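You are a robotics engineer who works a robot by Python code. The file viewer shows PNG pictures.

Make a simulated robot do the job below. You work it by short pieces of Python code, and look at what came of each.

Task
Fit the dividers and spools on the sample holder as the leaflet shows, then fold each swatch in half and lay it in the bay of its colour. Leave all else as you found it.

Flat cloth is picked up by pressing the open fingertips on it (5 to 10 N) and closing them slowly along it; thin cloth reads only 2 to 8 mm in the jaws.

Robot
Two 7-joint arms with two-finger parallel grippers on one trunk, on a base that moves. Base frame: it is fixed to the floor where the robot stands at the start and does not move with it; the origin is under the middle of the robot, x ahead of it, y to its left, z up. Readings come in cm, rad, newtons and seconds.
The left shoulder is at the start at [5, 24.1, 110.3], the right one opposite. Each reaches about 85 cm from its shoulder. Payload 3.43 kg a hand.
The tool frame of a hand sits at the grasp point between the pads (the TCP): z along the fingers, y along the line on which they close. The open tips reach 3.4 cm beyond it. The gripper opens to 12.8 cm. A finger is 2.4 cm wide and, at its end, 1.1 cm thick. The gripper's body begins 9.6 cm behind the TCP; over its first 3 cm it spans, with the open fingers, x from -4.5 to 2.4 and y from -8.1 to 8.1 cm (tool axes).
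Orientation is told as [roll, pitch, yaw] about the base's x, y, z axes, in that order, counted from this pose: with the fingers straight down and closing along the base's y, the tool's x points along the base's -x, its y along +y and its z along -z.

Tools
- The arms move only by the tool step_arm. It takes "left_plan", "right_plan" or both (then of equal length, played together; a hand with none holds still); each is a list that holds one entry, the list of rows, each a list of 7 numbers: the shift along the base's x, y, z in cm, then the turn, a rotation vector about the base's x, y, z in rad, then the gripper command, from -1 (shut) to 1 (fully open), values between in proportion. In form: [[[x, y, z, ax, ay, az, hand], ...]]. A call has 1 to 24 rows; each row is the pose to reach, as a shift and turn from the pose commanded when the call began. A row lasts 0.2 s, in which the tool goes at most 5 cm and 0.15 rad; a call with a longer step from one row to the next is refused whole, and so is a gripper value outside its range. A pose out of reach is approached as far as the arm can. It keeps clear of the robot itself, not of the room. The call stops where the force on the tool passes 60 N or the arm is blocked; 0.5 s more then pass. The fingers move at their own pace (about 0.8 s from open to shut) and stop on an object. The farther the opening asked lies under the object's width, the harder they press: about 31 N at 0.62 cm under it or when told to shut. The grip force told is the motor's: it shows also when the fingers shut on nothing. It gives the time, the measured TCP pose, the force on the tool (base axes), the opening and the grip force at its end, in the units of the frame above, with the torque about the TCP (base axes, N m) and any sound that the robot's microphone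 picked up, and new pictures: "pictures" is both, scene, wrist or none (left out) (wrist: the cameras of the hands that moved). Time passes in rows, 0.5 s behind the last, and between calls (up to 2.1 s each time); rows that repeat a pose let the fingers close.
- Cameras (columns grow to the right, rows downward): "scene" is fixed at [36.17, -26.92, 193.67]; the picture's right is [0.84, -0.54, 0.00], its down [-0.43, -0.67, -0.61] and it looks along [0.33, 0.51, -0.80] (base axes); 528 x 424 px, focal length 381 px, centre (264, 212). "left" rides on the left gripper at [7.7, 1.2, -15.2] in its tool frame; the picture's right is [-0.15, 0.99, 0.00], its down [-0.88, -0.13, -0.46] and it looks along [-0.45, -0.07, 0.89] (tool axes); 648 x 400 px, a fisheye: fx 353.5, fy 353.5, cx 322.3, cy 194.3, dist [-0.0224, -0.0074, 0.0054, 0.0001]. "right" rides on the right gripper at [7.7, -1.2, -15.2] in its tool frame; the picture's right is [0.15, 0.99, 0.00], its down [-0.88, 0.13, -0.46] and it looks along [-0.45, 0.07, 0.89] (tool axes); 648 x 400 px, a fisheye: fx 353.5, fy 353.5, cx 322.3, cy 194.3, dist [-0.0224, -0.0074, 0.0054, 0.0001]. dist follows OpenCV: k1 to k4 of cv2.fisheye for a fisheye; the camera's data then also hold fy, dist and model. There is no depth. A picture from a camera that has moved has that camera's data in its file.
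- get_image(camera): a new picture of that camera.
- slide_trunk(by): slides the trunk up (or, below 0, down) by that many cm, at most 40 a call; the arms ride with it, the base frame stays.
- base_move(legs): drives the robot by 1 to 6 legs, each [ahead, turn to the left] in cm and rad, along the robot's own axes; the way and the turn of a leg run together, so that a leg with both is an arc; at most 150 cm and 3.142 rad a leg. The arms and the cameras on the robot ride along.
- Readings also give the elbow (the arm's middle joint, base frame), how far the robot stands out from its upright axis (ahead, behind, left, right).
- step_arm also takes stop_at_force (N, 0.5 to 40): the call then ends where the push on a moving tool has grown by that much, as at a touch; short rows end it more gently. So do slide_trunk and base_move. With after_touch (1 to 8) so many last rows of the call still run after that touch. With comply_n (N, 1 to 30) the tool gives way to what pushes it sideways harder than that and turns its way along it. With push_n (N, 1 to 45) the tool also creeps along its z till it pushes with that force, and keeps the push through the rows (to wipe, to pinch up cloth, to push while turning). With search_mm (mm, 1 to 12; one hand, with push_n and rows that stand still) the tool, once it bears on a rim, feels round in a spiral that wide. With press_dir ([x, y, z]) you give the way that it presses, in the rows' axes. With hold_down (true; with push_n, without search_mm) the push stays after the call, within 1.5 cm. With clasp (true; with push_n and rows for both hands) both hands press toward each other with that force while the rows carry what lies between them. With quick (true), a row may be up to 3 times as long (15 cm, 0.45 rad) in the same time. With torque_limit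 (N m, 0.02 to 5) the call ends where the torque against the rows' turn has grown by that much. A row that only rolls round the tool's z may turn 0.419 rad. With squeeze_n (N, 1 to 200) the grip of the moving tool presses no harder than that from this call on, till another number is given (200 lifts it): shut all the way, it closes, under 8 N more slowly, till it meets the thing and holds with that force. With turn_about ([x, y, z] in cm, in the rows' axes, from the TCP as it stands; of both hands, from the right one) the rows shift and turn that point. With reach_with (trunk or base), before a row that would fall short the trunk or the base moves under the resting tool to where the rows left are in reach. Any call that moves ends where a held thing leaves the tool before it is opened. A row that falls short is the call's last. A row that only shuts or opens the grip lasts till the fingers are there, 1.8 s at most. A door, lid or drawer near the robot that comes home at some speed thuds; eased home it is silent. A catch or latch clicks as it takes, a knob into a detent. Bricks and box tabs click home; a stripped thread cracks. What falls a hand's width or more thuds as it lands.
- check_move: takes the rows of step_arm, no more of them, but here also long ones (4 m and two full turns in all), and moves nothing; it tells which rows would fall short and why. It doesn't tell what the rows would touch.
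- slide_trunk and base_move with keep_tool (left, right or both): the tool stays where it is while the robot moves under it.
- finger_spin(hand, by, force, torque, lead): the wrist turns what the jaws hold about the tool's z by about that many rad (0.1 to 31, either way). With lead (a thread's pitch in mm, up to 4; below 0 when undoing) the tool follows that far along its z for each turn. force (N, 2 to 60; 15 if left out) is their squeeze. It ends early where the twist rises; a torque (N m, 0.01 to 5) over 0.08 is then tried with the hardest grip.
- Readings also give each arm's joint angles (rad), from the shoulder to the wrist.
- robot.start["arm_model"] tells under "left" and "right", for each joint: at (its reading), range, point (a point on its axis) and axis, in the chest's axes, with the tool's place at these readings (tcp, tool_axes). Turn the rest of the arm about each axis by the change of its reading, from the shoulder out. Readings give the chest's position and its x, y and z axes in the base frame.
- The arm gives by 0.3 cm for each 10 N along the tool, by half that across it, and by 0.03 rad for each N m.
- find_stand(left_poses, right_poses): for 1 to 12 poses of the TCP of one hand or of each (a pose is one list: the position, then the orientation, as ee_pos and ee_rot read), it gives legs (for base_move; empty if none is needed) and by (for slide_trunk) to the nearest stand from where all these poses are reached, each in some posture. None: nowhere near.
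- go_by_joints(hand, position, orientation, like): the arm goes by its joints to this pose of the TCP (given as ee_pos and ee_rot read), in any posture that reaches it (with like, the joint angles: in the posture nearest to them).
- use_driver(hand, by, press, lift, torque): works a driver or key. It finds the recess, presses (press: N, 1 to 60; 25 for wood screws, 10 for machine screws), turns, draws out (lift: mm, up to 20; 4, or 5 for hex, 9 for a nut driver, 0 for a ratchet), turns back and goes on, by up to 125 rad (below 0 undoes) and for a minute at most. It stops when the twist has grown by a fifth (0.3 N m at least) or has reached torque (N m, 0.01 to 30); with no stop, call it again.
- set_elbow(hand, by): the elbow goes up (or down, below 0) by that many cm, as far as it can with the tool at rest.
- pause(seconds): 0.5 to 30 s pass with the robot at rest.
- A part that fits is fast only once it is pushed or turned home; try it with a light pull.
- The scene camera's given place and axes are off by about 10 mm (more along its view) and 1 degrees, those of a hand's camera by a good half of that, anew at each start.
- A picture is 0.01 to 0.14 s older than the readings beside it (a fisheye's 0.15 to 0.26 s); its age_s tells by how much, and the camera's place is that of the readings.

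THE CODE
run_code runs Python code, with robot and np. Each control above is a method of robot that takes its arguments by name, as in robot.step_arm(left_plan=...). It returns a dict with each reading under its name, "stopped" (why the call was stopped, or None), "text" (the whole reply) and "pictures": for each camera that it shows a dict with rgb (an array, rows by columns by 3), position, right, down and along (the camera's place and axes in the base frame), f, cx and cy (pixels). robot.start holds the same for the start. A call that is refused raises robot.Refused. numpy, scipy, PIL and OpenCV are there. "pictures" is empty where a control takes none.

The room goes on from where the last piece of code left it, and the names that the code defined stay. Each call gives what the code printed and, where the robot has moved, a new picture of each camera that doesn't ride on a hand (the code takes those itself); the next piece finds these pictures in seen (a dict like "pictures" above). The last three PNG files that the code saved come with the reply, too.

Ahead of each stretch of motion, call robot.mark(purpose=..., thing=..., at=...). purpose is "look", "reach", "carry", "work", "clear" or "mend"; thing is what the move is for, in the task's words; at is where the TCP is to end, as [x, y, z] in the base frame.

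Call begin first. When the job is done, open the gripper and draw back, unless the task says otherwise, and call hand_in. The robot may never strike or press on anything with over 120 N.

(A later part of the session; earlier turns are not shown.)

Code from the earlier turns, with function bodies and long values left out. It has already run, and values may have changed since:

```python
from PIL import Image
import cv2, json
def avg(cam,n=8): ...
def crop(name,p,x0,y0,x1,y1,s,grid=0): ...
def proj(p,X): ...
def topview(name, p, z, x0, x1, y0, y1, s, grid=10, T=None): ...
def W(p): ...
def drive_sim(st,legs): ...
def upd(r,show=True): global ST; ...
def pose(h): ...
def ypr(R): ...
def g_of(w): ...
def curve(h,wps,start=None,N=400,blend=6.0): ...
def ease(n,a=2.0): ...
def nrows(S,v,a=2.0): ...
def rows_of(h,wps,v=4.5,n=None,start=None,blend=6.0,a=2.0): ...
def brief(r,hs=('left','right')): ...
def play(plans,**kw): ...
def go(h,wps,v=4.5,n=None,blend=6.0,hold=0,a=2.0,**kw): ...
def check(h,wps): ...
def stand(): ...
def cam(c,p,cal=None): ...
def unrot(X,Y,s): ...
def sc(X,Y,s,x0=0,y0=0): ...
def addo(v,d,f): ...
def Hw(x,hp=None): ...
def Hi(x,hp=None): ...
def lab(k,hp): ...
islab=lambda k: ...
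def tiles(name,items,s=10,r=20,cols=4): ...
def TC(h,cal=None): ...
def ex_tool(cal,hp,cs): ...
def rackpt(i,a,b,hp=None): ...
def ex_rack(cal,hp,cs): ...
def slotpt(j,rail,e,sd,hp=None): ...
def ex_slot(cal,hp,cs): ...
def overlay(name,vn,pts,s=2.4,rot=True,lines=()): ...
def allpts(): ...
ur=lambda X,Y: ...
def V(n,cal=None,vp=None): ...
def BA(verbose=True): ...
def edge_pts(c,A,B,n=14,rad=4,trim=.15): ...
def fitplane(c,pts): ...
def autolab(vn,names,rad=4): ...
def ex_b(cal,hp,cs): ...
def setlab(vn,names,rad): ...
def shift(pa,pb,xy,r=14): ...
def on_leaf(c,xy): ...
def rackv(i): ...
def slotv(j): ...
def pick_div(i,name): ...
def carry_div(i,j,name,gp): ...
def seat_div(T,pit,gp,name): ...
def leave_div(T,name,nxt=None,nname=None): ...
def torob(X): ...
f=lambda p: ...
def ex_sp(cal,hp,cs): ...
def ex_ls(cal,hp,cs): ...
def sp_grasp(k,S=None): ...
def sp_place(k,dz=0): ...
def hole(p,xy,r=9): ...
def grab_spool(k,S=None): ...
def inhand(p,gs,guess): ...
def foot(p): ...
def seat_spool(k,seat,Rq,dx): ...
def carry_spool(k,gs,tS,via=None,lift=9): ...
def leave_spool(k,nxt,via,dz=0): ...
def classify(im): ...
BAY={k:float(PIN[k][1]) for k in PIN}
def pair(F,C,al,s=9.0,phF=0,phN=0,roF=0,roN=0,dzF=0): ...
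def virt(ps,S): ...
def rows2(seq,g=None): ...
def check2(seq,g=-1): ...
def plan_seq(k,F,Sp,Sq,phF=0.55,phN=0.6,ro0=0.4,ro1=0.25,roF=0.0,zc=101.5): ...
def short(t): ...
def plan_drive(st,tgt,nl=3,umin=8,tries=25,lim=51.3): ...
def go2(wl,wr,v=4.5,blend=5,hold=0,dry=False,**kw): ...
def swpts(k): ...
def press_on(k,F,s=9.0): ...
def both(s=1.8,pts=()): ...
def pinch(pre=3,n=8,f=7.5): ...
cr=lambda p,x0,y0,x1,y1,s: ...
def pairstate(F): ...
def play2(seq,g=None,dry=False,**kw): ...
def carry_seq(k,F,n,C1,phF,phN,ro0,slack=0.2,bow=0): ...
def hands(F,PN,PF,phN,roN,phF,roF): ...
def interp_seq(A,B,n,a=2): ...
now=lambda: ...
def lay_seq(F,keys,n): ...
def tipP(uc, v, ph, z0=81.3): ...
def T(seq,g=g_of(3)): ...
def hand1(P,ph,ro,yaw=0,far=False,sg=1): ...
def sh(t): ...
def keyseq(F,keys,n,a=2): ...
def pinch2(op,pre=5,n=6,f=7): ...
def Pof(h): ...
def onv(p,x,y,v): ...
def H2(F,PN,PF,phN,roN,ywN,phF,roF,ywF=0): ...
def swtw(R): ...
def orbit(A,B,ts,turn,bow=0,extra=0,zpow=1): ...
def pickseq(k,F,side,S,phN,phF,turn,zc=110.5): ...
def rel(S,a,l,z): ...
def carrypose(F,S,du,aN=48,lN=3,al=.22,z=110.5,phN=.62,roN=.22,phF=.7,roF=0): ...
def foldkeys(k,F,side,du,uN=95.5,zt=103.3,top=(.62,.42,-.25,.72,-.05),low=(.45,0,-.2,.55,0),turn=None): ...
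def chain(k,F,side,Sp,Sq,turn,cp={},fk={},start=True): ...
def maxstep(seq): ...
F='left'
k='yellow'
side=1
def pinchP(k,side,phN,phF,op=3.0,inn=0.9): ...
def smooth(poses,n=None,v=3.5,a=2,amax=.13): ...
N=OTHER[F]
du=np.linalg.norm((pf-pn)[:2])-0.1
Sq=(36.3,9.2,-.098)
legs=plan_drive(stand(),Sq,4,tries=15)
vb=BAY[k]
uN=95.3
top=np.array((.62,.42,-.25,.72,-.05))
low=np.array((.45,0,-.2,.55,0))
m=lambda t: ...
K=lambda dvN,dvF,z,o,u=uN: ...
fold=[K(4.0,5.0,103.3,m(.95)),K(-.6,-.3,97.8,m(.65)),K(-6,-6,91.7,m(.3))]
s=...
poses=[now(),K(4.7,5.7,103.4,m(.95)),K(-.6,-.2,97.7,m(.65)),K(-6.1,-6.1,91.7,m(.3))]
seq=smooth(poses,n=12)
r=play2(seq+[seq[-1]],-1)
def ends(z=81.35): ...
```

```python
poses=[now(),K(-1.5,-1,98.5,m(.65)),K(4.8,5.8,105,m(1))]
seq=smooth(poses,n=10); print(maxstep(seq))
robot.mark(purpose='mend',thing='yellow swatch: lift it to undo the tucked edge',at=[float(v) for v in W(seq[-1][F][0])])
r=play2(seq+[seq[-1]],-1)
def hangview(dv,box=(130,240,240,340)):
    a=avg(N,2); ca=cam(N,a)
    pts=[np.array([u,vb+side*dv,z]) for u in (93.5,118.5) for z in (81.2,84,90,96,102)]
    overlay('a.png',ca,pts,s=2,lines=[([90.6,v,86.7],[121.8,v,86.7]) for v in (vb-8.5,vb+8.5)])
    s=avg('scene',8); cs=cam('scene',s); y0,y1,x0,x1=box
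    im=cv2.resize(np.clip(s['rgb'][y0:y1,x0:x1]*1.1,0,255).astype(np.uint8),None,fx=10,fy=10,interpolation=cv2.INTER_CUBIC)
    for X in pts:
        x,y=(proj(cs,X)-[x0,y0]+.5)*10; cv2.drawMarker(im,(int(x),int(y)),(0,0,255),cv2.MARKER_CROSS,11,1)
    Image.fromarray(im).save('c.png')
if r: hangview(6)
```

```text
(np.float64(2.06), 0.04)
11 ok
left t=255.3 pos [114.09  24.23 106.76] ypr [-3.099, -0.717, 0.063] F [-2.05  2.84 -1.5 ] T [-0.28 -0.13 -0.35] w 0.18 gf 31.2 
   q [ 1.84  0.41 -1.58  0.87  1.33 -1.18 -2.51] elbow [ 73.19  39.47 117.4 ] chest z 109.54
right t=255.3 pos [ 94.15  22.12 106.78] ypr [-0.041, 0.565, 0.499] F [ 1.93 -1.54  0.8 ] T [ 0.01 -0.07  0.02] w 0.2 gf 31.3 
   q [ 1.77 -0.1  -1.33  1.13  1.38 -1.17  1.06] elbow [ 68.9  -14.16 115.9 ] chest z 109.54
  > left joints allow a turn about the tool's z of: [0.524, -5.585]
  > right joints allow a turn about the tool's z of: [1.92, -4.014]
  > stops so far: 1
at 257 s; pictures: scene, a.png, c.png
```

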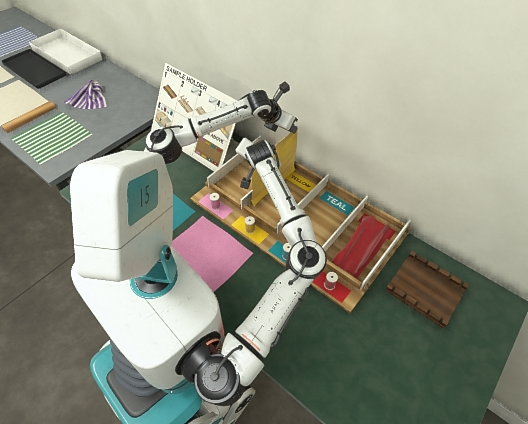

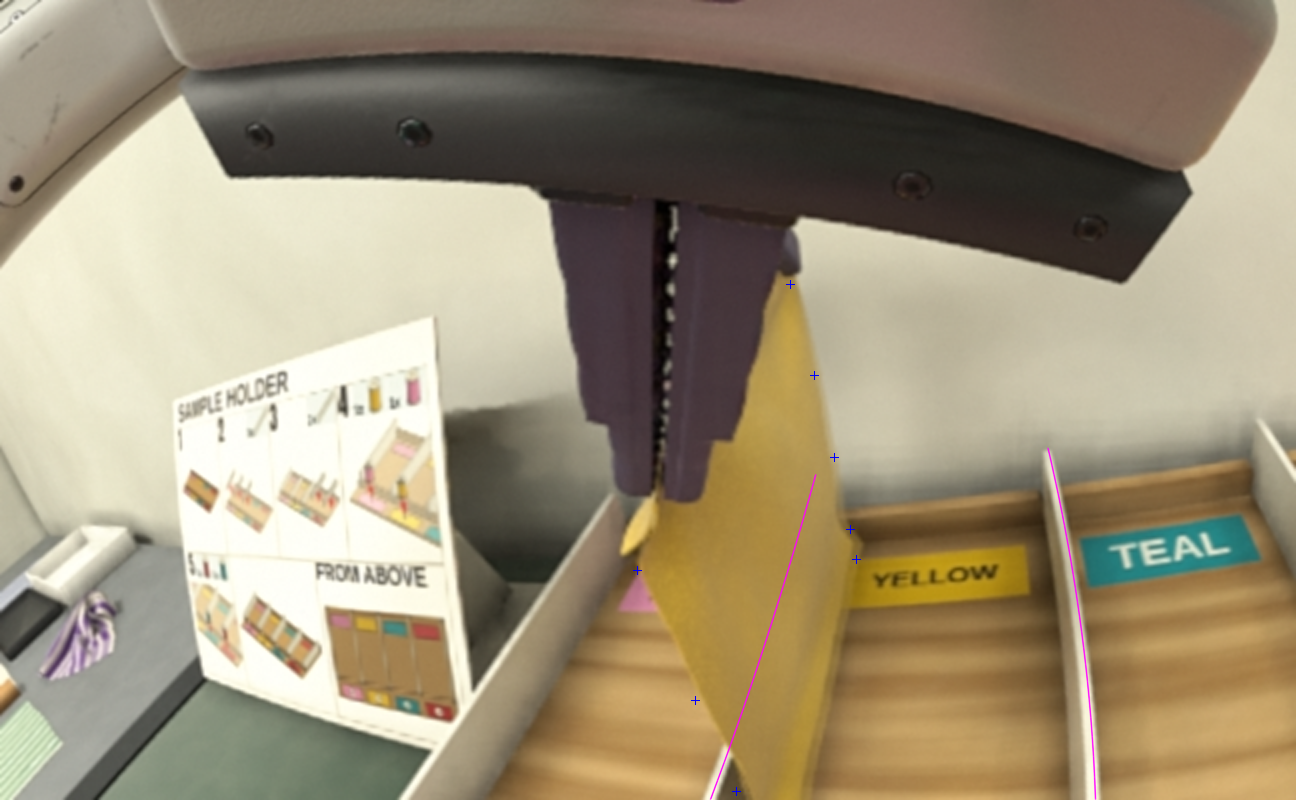

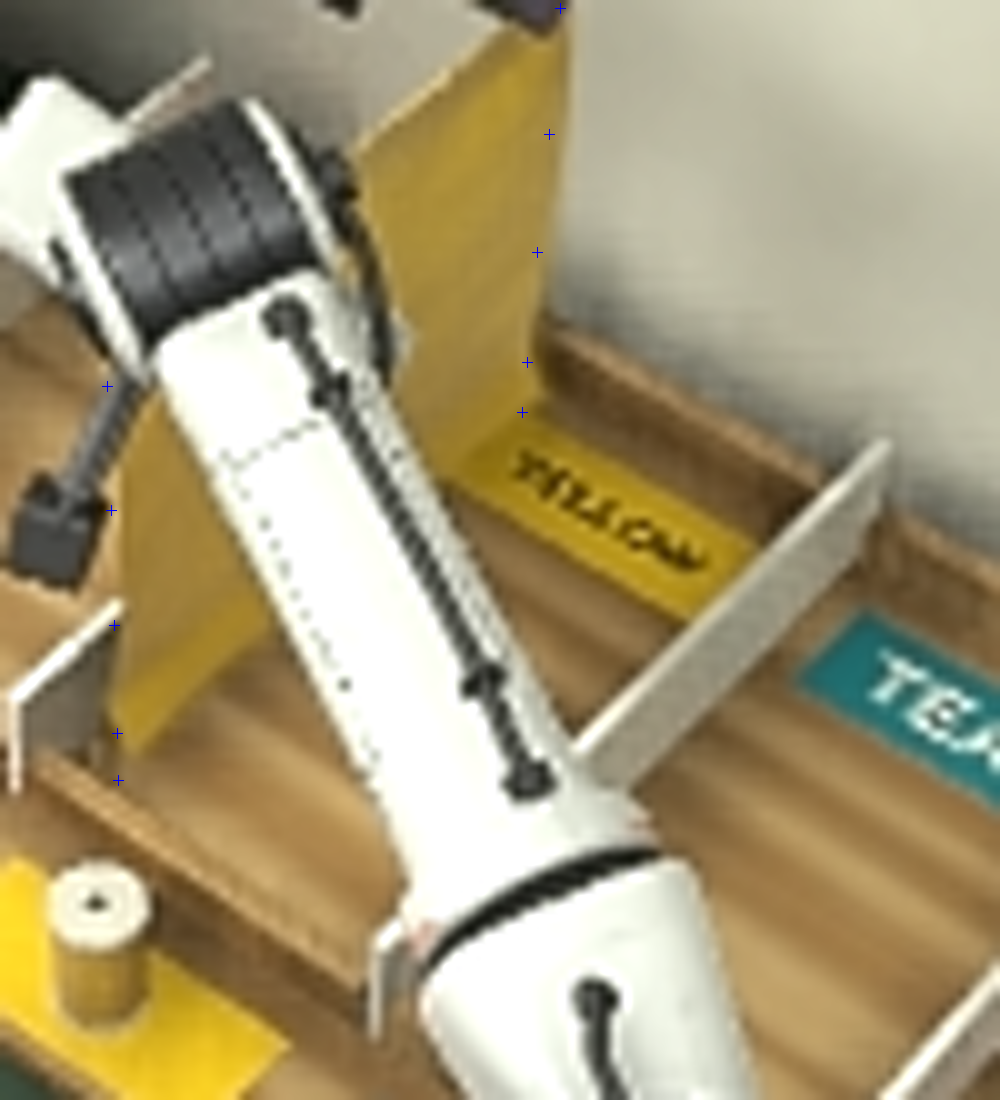

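```python
rows=[(0.8,105),(1.3,104.6),(0.2,103.7),(-2.0,103.0),(-4.0,102.3),(-5.4,101.3),(-6.2,100.3),(-6.2,100.3)]
seq=[K(4.8+d+(105-z)*.08,5.8+d,z,m(1-(105-z)/19)) for d,z in rows]; print(maxstep(seq))
robot.mark(purpose='work',thing='fold the yellow swatch in half in the yellow bay',at=[float(v) for v in W(K(2.5,2.5,83.3,m(0))[F][0])])
r=play2(seq,-1)
if r:
    hangview(6); f=avg(F,2); overlay('b.png',cam(F,f),[],s=1.8)
```

```text
(np.float64(2.31), 0.024)
8 ok
right t=258.7 pos [ 94.19  16.42 102.14] ypr [0.041, 0.545, 0.377] F [ 2.04 -0.84 -0.2 ] T [ 0.11 -0.05 -0.07] w 0.2 gf 31.0 
   q [ 1.72  0.04 -1.4   1.27  1.38 -1.2   1.01] elbow [ 69.05 -18.4  114.4 ] chest z 109.5
left t=258.7 pos [114.23  18.05 102.13] ypr [-3.109, -0.676, 0.049] F [-2.71  2.73  0.9 ] T [-0.3   0.07 -0.11] w 0.18 gf 30.7 
   q [ 1.77  0.25 -1.59  0.76  1.3  -1.17 -2.45] elbow [ 74.4  34.6 115.5] chest z 109.5
  > left joints allow a turn about the tool's z of: [0.524, -5.585]
  > right joints allow a turn about the tool's z of: [2.269, -4.014]
  > stops so far: 1
at 259 s; pictures: scene, a.png, c.png, b.png
```

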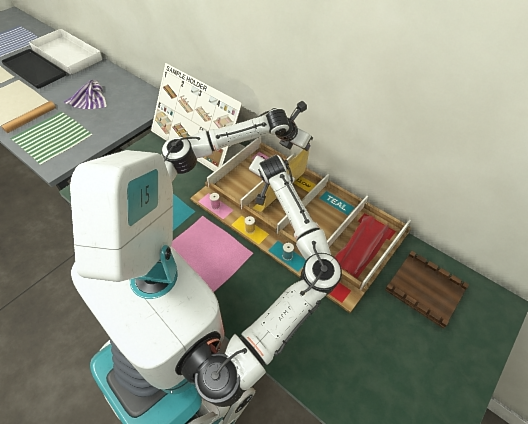

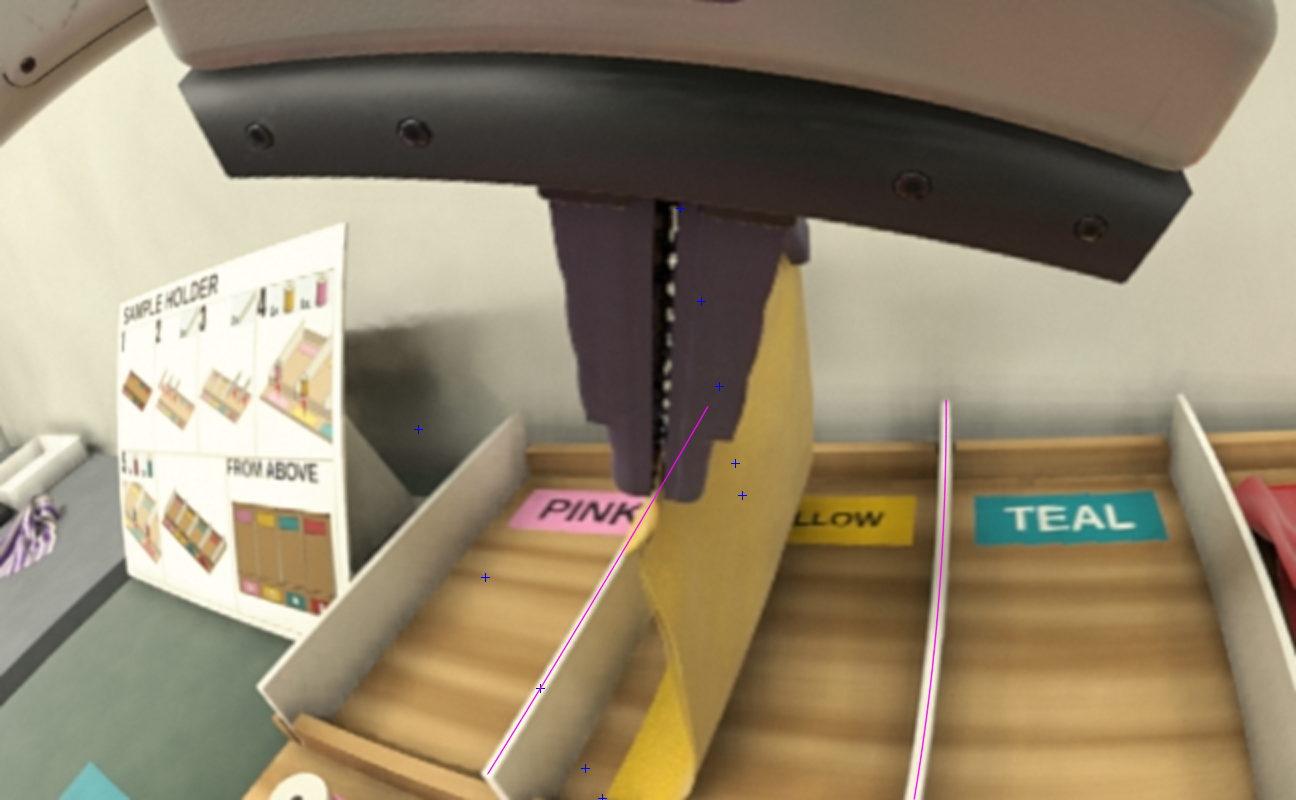

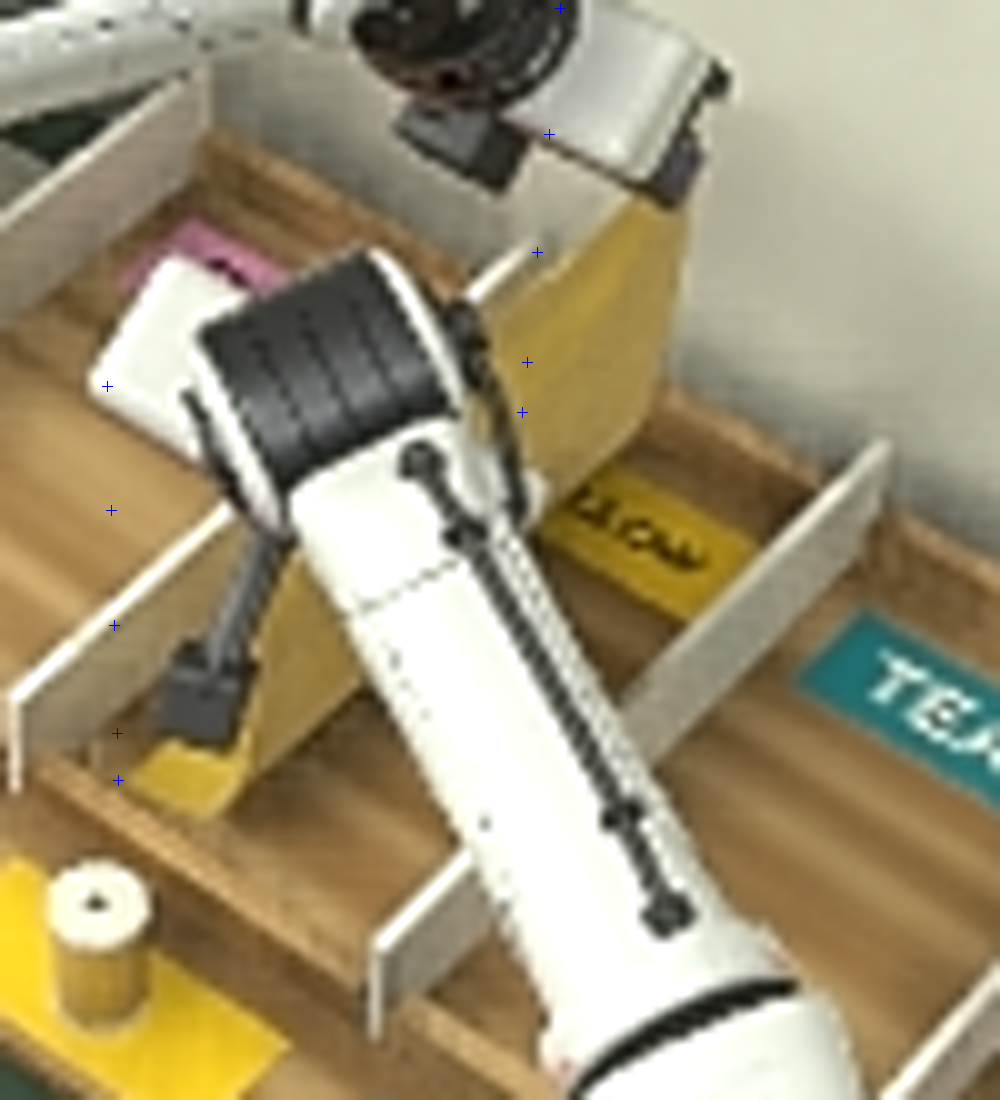

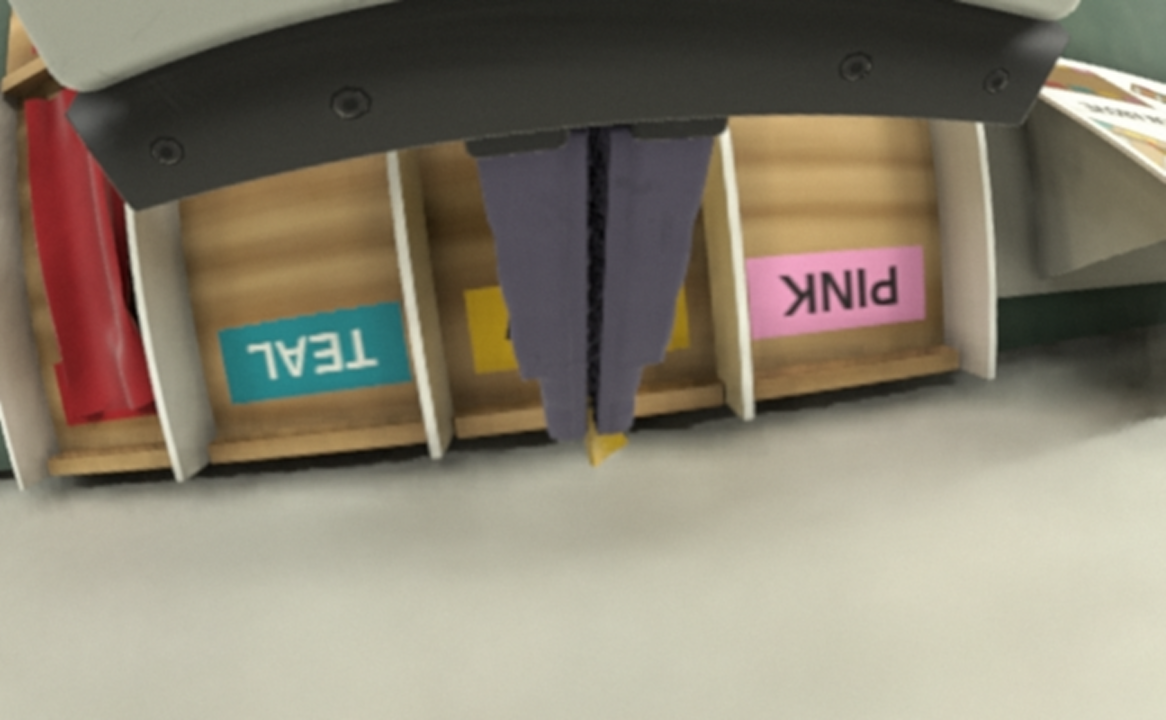

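```python
poses=[now(),K(-3.6,-3.3,96,m(.52)),K(-6.3,-6.3,91.7,m(.3))]
seq=smooth(poses,n=7); print(maxstep(seq))
r=play2(seq+[seq[-1]],-1)
if r: ends()
```

```text
(np.float64(1.84), 0.039)
8 ok
left t=260.8 pos [114.29  12.14  93.73] ypr [-3.132, -0.6, 0.016] F [-0.7   3.46 -0.1 ] T [-0.5   0.08 -0.28] w 0.18 gf 31.1 
   q [ 1.64 -0.01 -1.59  0.43  1.29 -1.11 -2.52] elbow [ 74.38  26.44 111.5 ] chest z 109.5
right t=260.8 pos [94.19 11.62 93.85] ypr [0.144, 0.49, 0.143] F [1.23 0.25 0.9 ] T [-0.14  0.05 -0.13] w 0.2 gf 31.3 
   q [ 1.66  0.08 -1.54  1.32  1.32 -1.24  0.99] elbow [ 69.23 -19.5  112.4 ] chest z 109.5
  > left joints allow a turn about the tool's z of: [0.524, -5.585]
  > right joints allow a turn about the tool's z of: [1.745, -3.142]
  > stops so far: 1
at 261 s; pictures: scene, b.png, a.png, c.png
```

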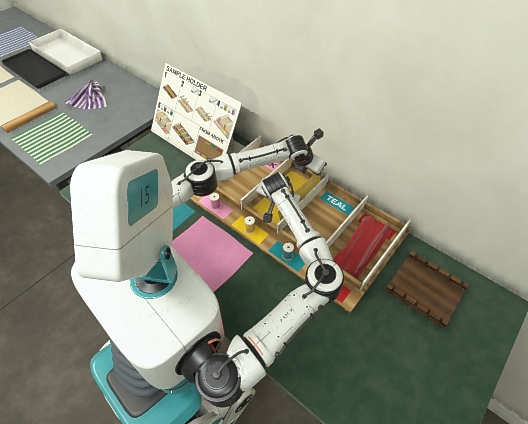

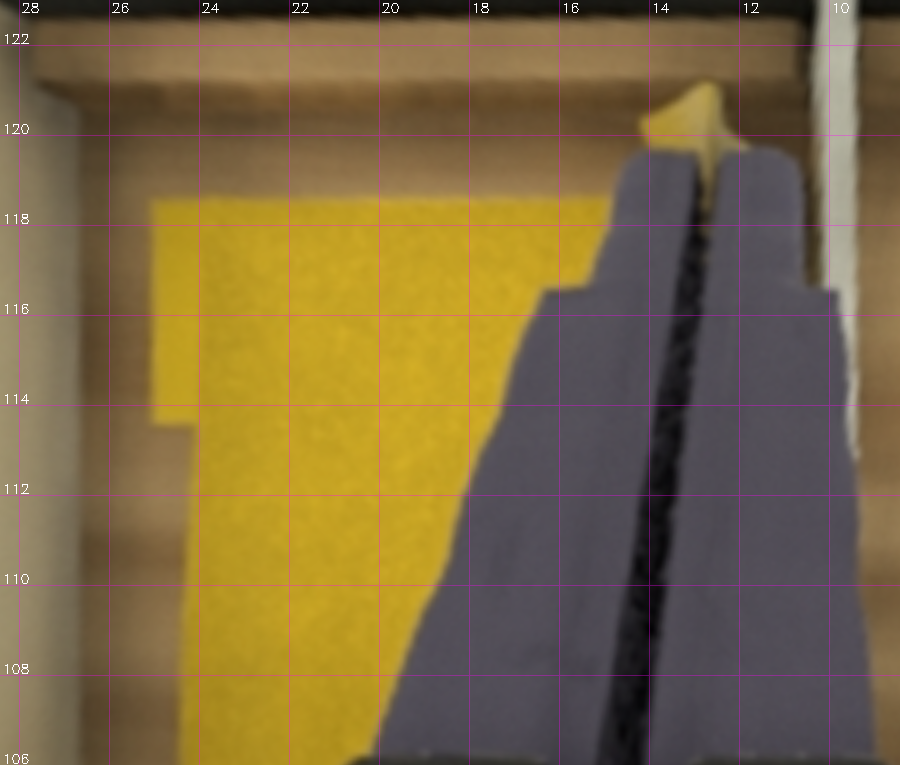

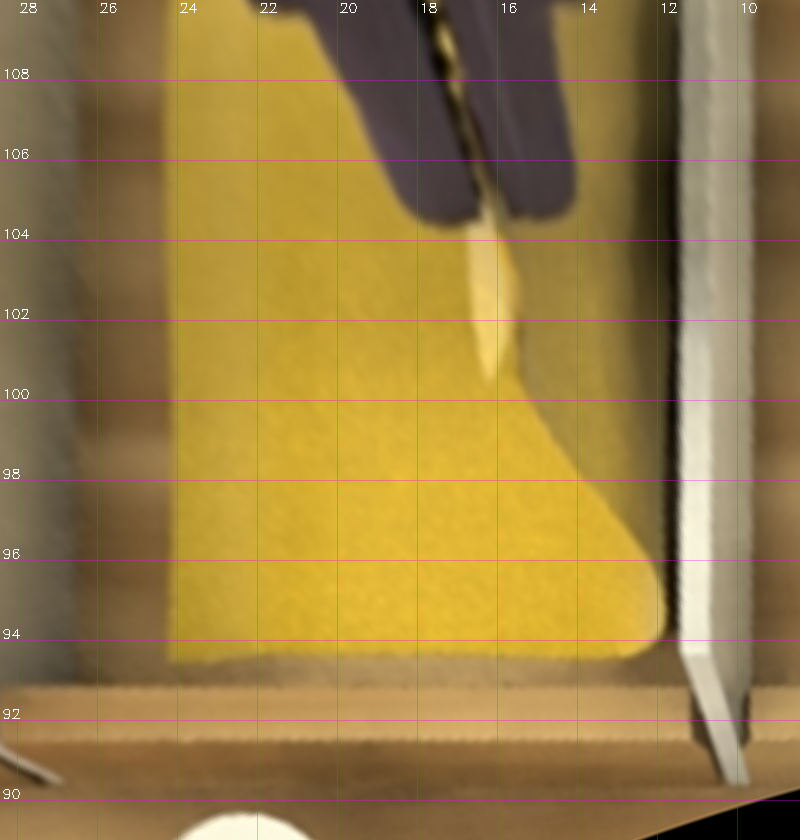

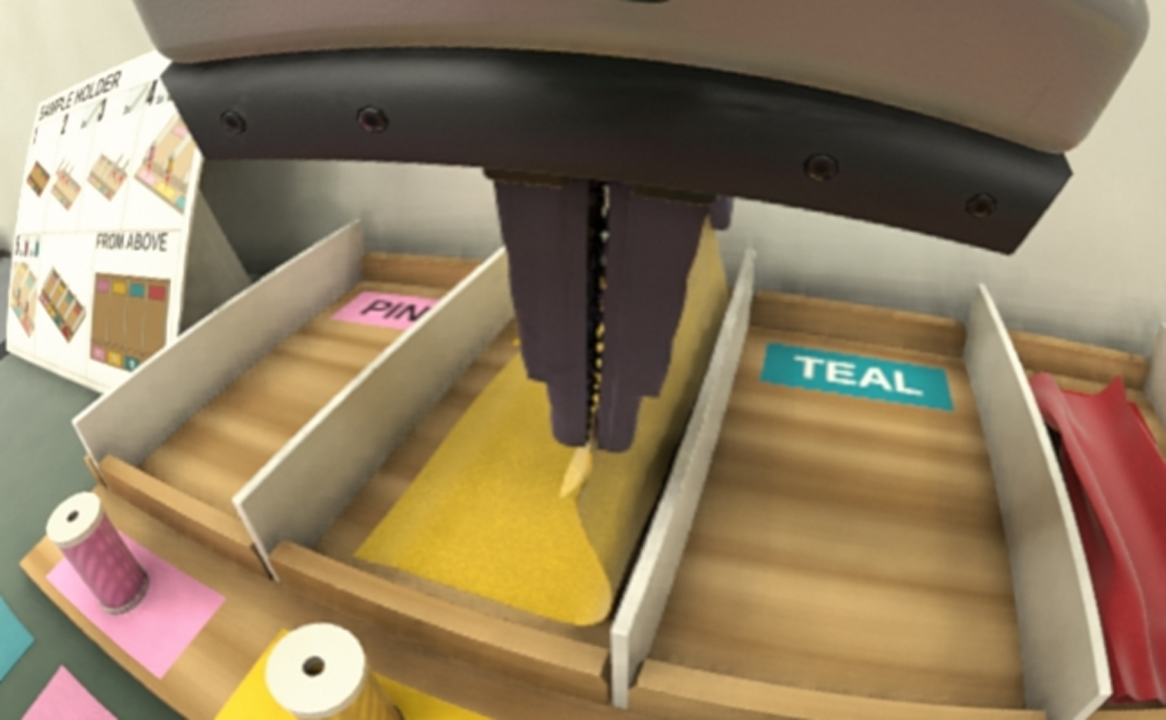

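```python
poses=[now(),K(-1.2,-1.2,89.2,m(.2),95.4),K(2.6,2.5,86.2,m(.1),95.5),K(3.8,3.7,84.6,m(.04),95.6),K(3.35,3.2,83.15,m(0),95.6)]
seq=smooth(poses,n=11); print(maxstep(seq))
r=play2(seq+[seq[-1]],-1)
if r: a,b=both()
```

```text
(np.float64(1.57), 0.02)
12 right hand would fall short: row 9, 10, 11, 12 (row 9: the arm would meet the robot's body; short by 1.4 cm an
at 261 s; pictures: scene
```

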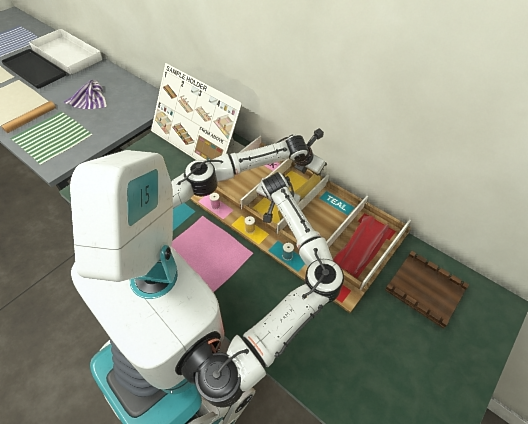

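```python
def endposes(low,dN=3.35,dF=3.2,uE=95.6):
    low=np.array(low); cur=np.array(m(.3)); mm=lambda t:list(low+(cur-low)*t)
    return [now(),K(-1.2,-1.2,89.2,mm(.7),uE-.2),K(dN-.75,dF-.7,86.2,mm(.45),uE-.1),K(dN+.45,dF+.5,84.6,mm(.25),uE),K(dN,dF,83.15,mm(0),uE)]
for lw in [(.55,0,-.2,.55,0),(.6,0,-.15,.55,0),(.55,0,-.28,.55,0),(.62,0,-.22,.57,0),(.5,0,-.35,.55,0),(.7,0,-.15,.6,0)]:
    print(lw,sh(T(smooth(endposes(lw),n=11),-1)))
```

```text
(0.55, 0, -0.2, 0.55, 0) right: row 10 (row 10: meets the robot's body; short by 0.5 cm and 0.017 ra
(0.6, 0, -0.15, 0.55, 0) ok
(0.55, 0, -0.28, 0.55, 0) ok
(0.62, 0, -0.22, 0.57, 0) ok
(0.5, 0, -0.35, 0.55, 0) ok
(0.7, 0, -0.15, 0.6, 0) ok
at 261 s; pictures: scene
```

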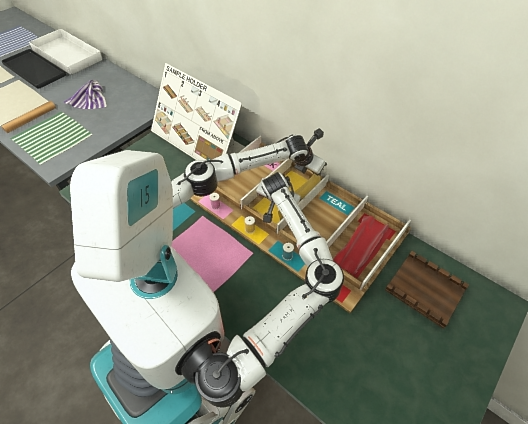

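```python
seq=smooth(endposes((.59,0,-.17,.55,0)),n=11)
r=play2(seq+[seq[-1]],-1)
if r: a,b=both()
```

```text
12 ok
left t=263.5 pos [114.81  21.68  85.16] ypr [3.1412, -0.555, 0.004] F [-0.2   3.41  0.5 ] T [-0.47  0.2  -0.21] w 0.18 gf 31.1 
   q [ 1.52  0.23 -1.63  0.6   1.31 -1.01 -2.56] elbow [ 74.92  33.91 107.6 ] chest z 109.25
right t=263.5 pos [94.27 21.54 85.15] ypr [0.174, 0.593, -0.002] F [ 1.56 -0.7   0.7 ] T [ 0.12 -0.07  0.05] w 0.2 gf 30.5 
   q [ 1.56 -0.31 -1.73  1.01  1.09 -1.16  1.18] elbow [ 68.51  -7.66 108.6 ] chest z 109.25
  > left joints allow a turn about the tool's z of: [0.349, -5.585]
  > right joints allow a turn about the tool's z of: [1.92, -0.175]
  > stops so far: 1
at 264 s; pictures: scene, a.png, b.png
```

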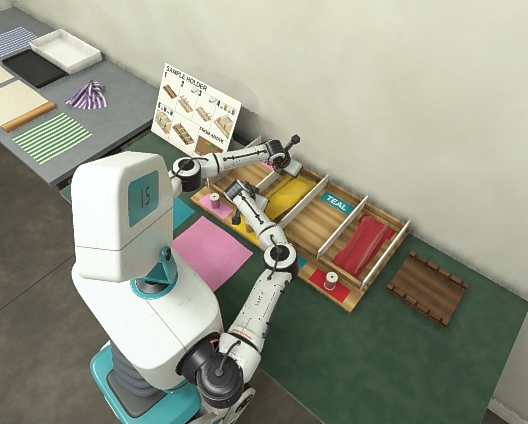

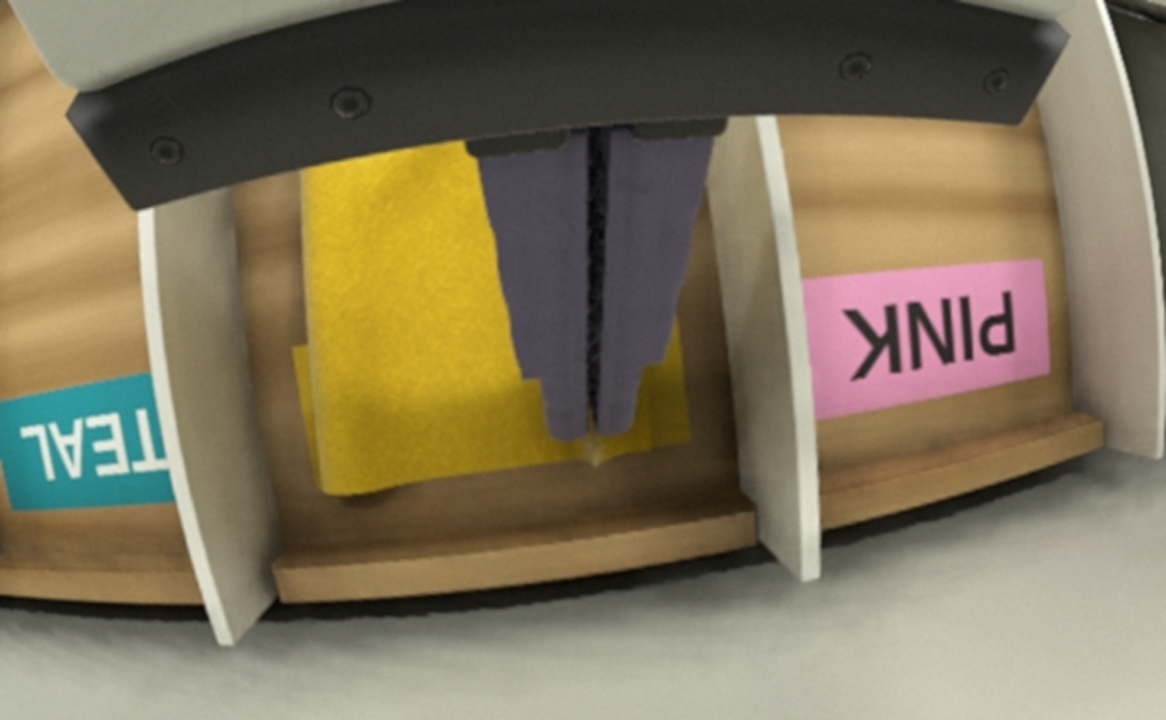

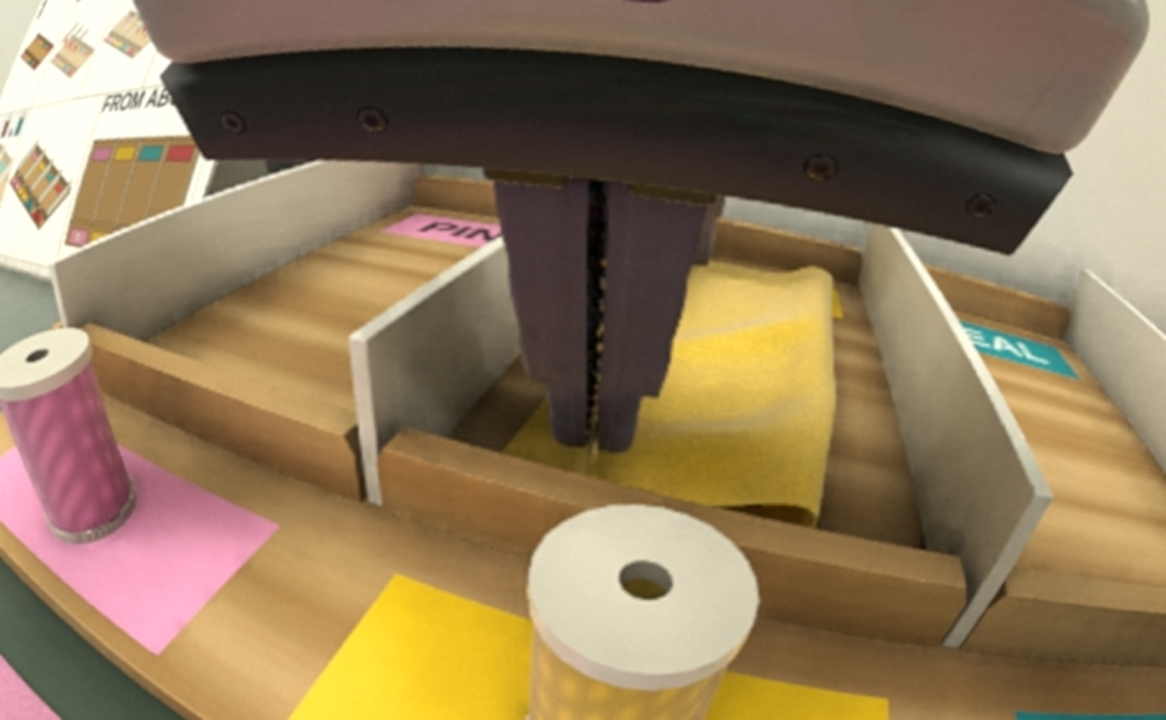

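```python
def unpinch(w=2.7,f=4.5,pre=4):
    gs=[-1.0]*pre+[g_of(1.5),g_of(w),g_of(w)]
    return play({h:[[0,0,0,0,0,0,float(g)] for g in gs] for h in('left','right')},push_n=f,press_dir=[0,0,-1])
robot.mark(purpose='clear',thing='yellow swatch',at=[float(v) for v in W(K(-1,-1,92,m(.3))[F][0])])
r=unpinch()
pn,pf=Pof(N),Pof(F)
poses=[now(),H2(F,pn+[0,0,3],pf+[-.3,0,3],.59,0.03,-.17,.55,0),H2(F,[94,vb+side*-1,92],[112.5,vb+side*-.5,92],.5,.12,-.2,.55,0)]
seq=smooth(poses,n=6); seq+=[seq[-1]]
r=play2(seq,[g_of(2.7)]*2+[g_of(3.0)]*5)
ends(81.6)
```

```text
left t=265.8 pos [114.77  21.61  84.88] ypr [3.1372, -0.559, 0.002] F [1.19 2.14 3.5 ] T [-0.39 -0.03 -0.15] w 2.64 gf 0.0 
   q [ 1.51  0.23 -1.62  0.6   1.3  -1.   -2.56] elbow [ 75.02  33.88 107.3 ] chest z 109.27
right t=265.8 pos [94.18 21.57 84.87] ypr [0.172, 0.602, 0.0] F [ 1.08 -1.91  5.5 ] T [ 0.25 -0.05  0.08] w 2.68 gf 0.0 
   q [ 1.55 -0.3  -1.73  1.01  1.08 -1.16  1.19] elbow [ 68.61  -7.69 108.4 ] chest z 109.27
  > left_mean force: [-1.22, 2.17, 2.43]
  > right_mean force: [1.55, -0.61, 2.24]
  > left joints allow a turn about the tool's z of: [0.349, -5.585]
  > right joints allow a turn about the tool's z of: [1.745, 0.0]
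  > stops so far: 1
7 ok
left t=267.7 pos [111.28  18.04  93.68] ypr [-3.137, -0.541, -0.002] F [ 0.63  3.05 -0.9 ] T [-0.37  0.13 -0.26] w 2.97 gf 0.1 
   q [ 1.66  0.28 -1.59  0.86  1.27 -1.22 -2.39] elbow [ 74.79  35.52 112.1 ] chest z 109.54
right t=267.7 pos [92.99 16.95 93.77] ypr [0.137, 0.485, 0.136] F [ 1.12 -0.45 -0.9 ] T [ 0.24 -0.15 -0.26] w 2.97 gf 0.0 
   q [ 1.66 -0.08 -1.53  1.21  1.29 -1.27  1.06] elbow [ 69.38 -14.63 112.5 ] chest z 109.54
  > left joints allow a turn about the tool's z of: [0.524, -5.585]
  > right joints allow a turn about the tool's z of: [2.094, -3.316]
  > stops so far: 1
at 268 s; pictures: scene, b.png, a.png, c.png
```

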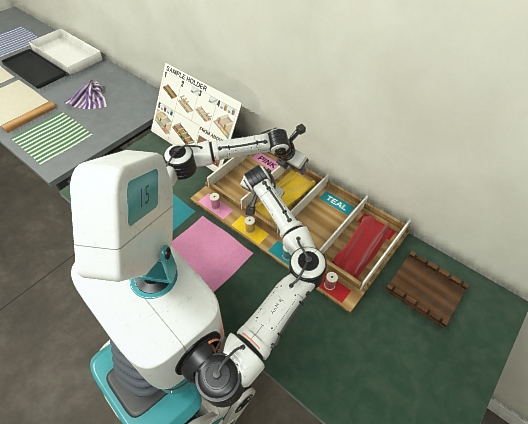

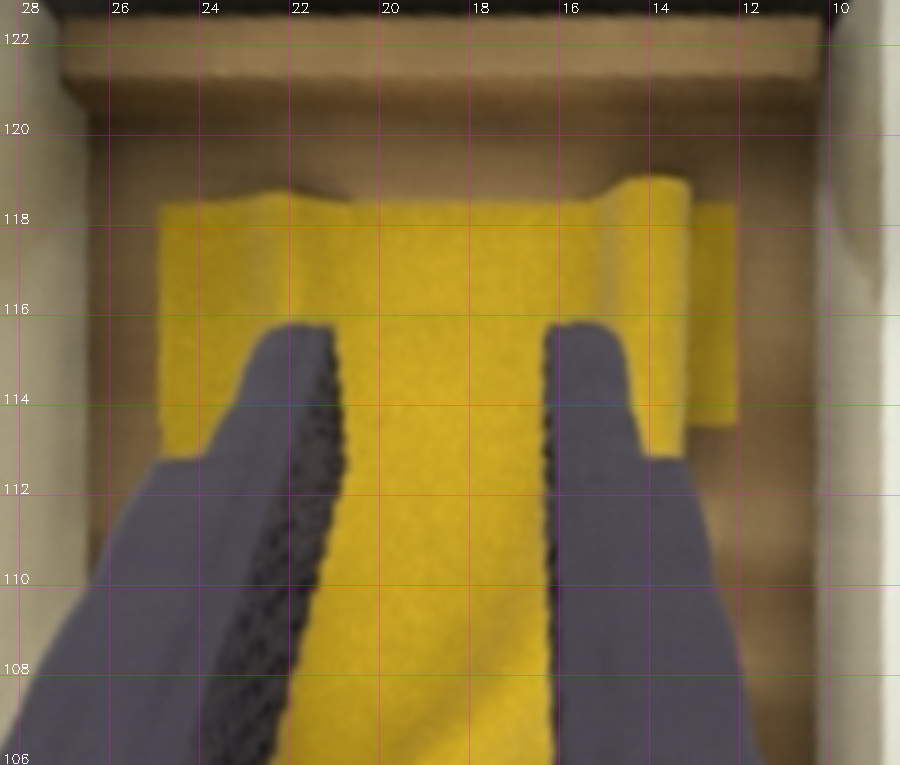

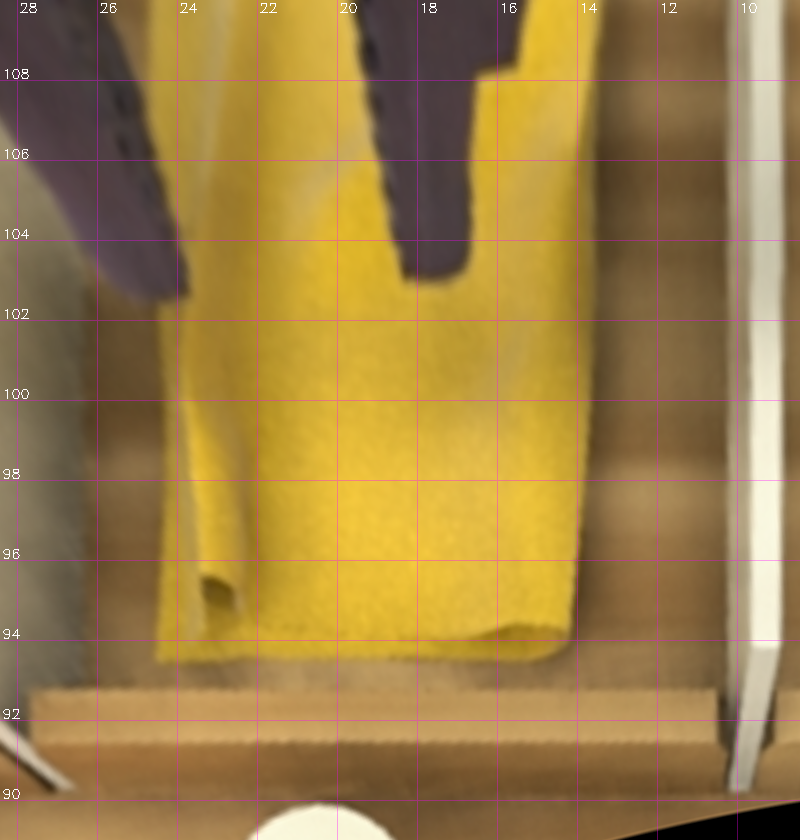

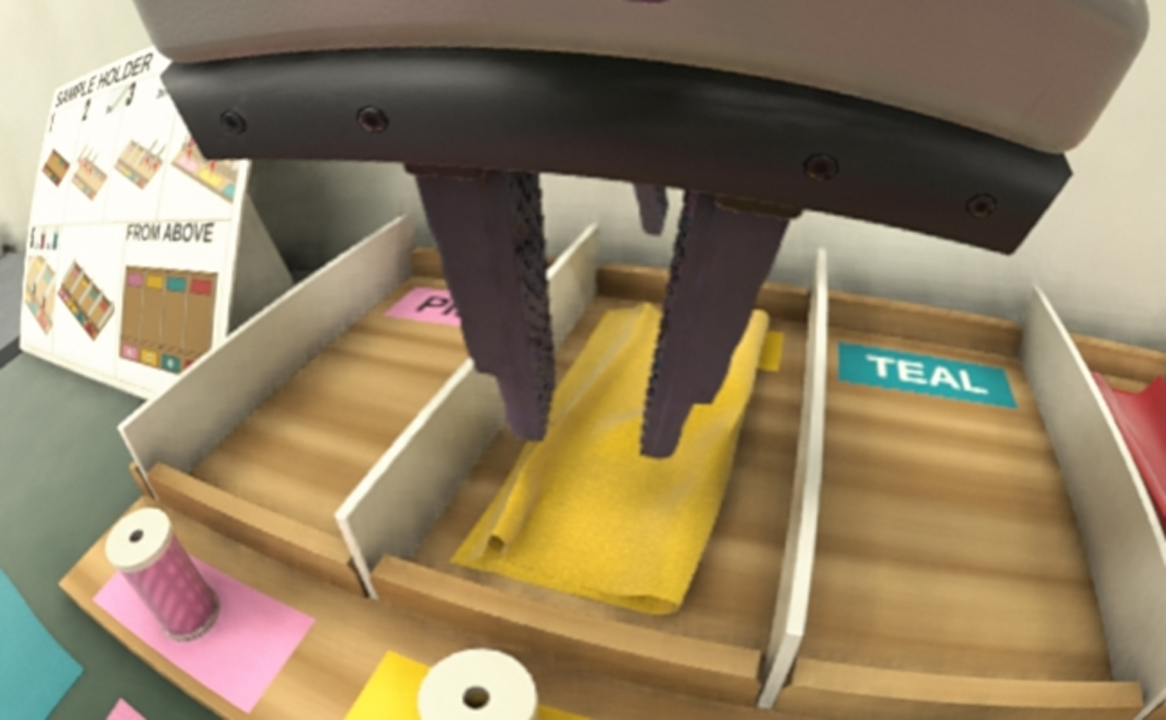

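```python
f=avg('left',2); n_=avg('right',2); s=avg('scene',4)
LA=np.array([98.4,46,80.9]);LB=np.array([113.8,46,106.3])
overlay('a.png',cam('right',n_),[],s=2,lines=[(LA,LB)]); overlay('b.png',cam('left',f),[],s=2,lines=[(LA,LB)])
BOX=np.array([[x,y,z] for x in np.linspace(-4.5,2.4,4) for y in np.linspace(-8.1,8.1,9) for z in np.linspace(-9.6,-17,5)]+[[x,y,z] for x in (5.5,10) for y in (-3.5,3.5) for z in(-13,-17.5)])
def leafd(p,R):
    X=p+BOX@R.T; e=(LB-LA)/np.linalg.norm(LB-LA); t=np.clip((X-LA)@e,0,np.linalg.norm(LB-LA))
    Q=LA+t[:,None]*e; Q[:,1]=np.maximum(X[:,1],46); return np.linalg.norm(X-Q,axis=1).min()
for ph,ro in ((.6,0),(.7,0),(.8,0),(.6,.2),(.7,.15),(.7,.25),(.8,.15)):
    print(ph,ro,[round(leafd(*hand1([116,35.4+dv,z],ph,ro,0,True,-1)),1) for dv,z in((0.3,97.7),(3.4,96),(6.3,91.7),(4,90.5),(1.2,89.2),(-2.6,86))])
```

```text
0.6 0 [np.float64(4.3), np.float64(2.7), np.float64(0.5), np.float64(0.1), np.float64(1.3), np.float64(5.1)]
0.7 0 [np.float64(4.8), np.float64(3.4), np.float64(1.2), np.float64(0.5), np.float64(1.3), np.float64(5.1)]
0.8 0 [np.float64(5.3), np.float64(3.9), np.float64(1.7), np.float64(1.1), np.float64(1.4), np.float64(5.1)]
0.6 0.2 [np.float64(6.7), np.float64(3.8), np.float64(1.2), np.float64(1.1), np.float64(3.5), np.float64(6.8)]
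0.7 0.15 [np.float64(6.3), np.float64(4.0), np.float64(1.6), np.float64(1.1), np.float64(3.0), np.float64(6.2)]
0.7 0.25 [np.float64(7.4), np.float64(4.7), np.float64(2.0), np.float64(2.0), np.float64(4.1), np.float64(7.0)]
0.8 0.15 [np.float64(6.6), np.float64(4.6), np.float64(2.1), np.float64(1.7), np.float64(3.0), np.float64(6.0)]
at 268 s; pictures: a.png, b.png
```

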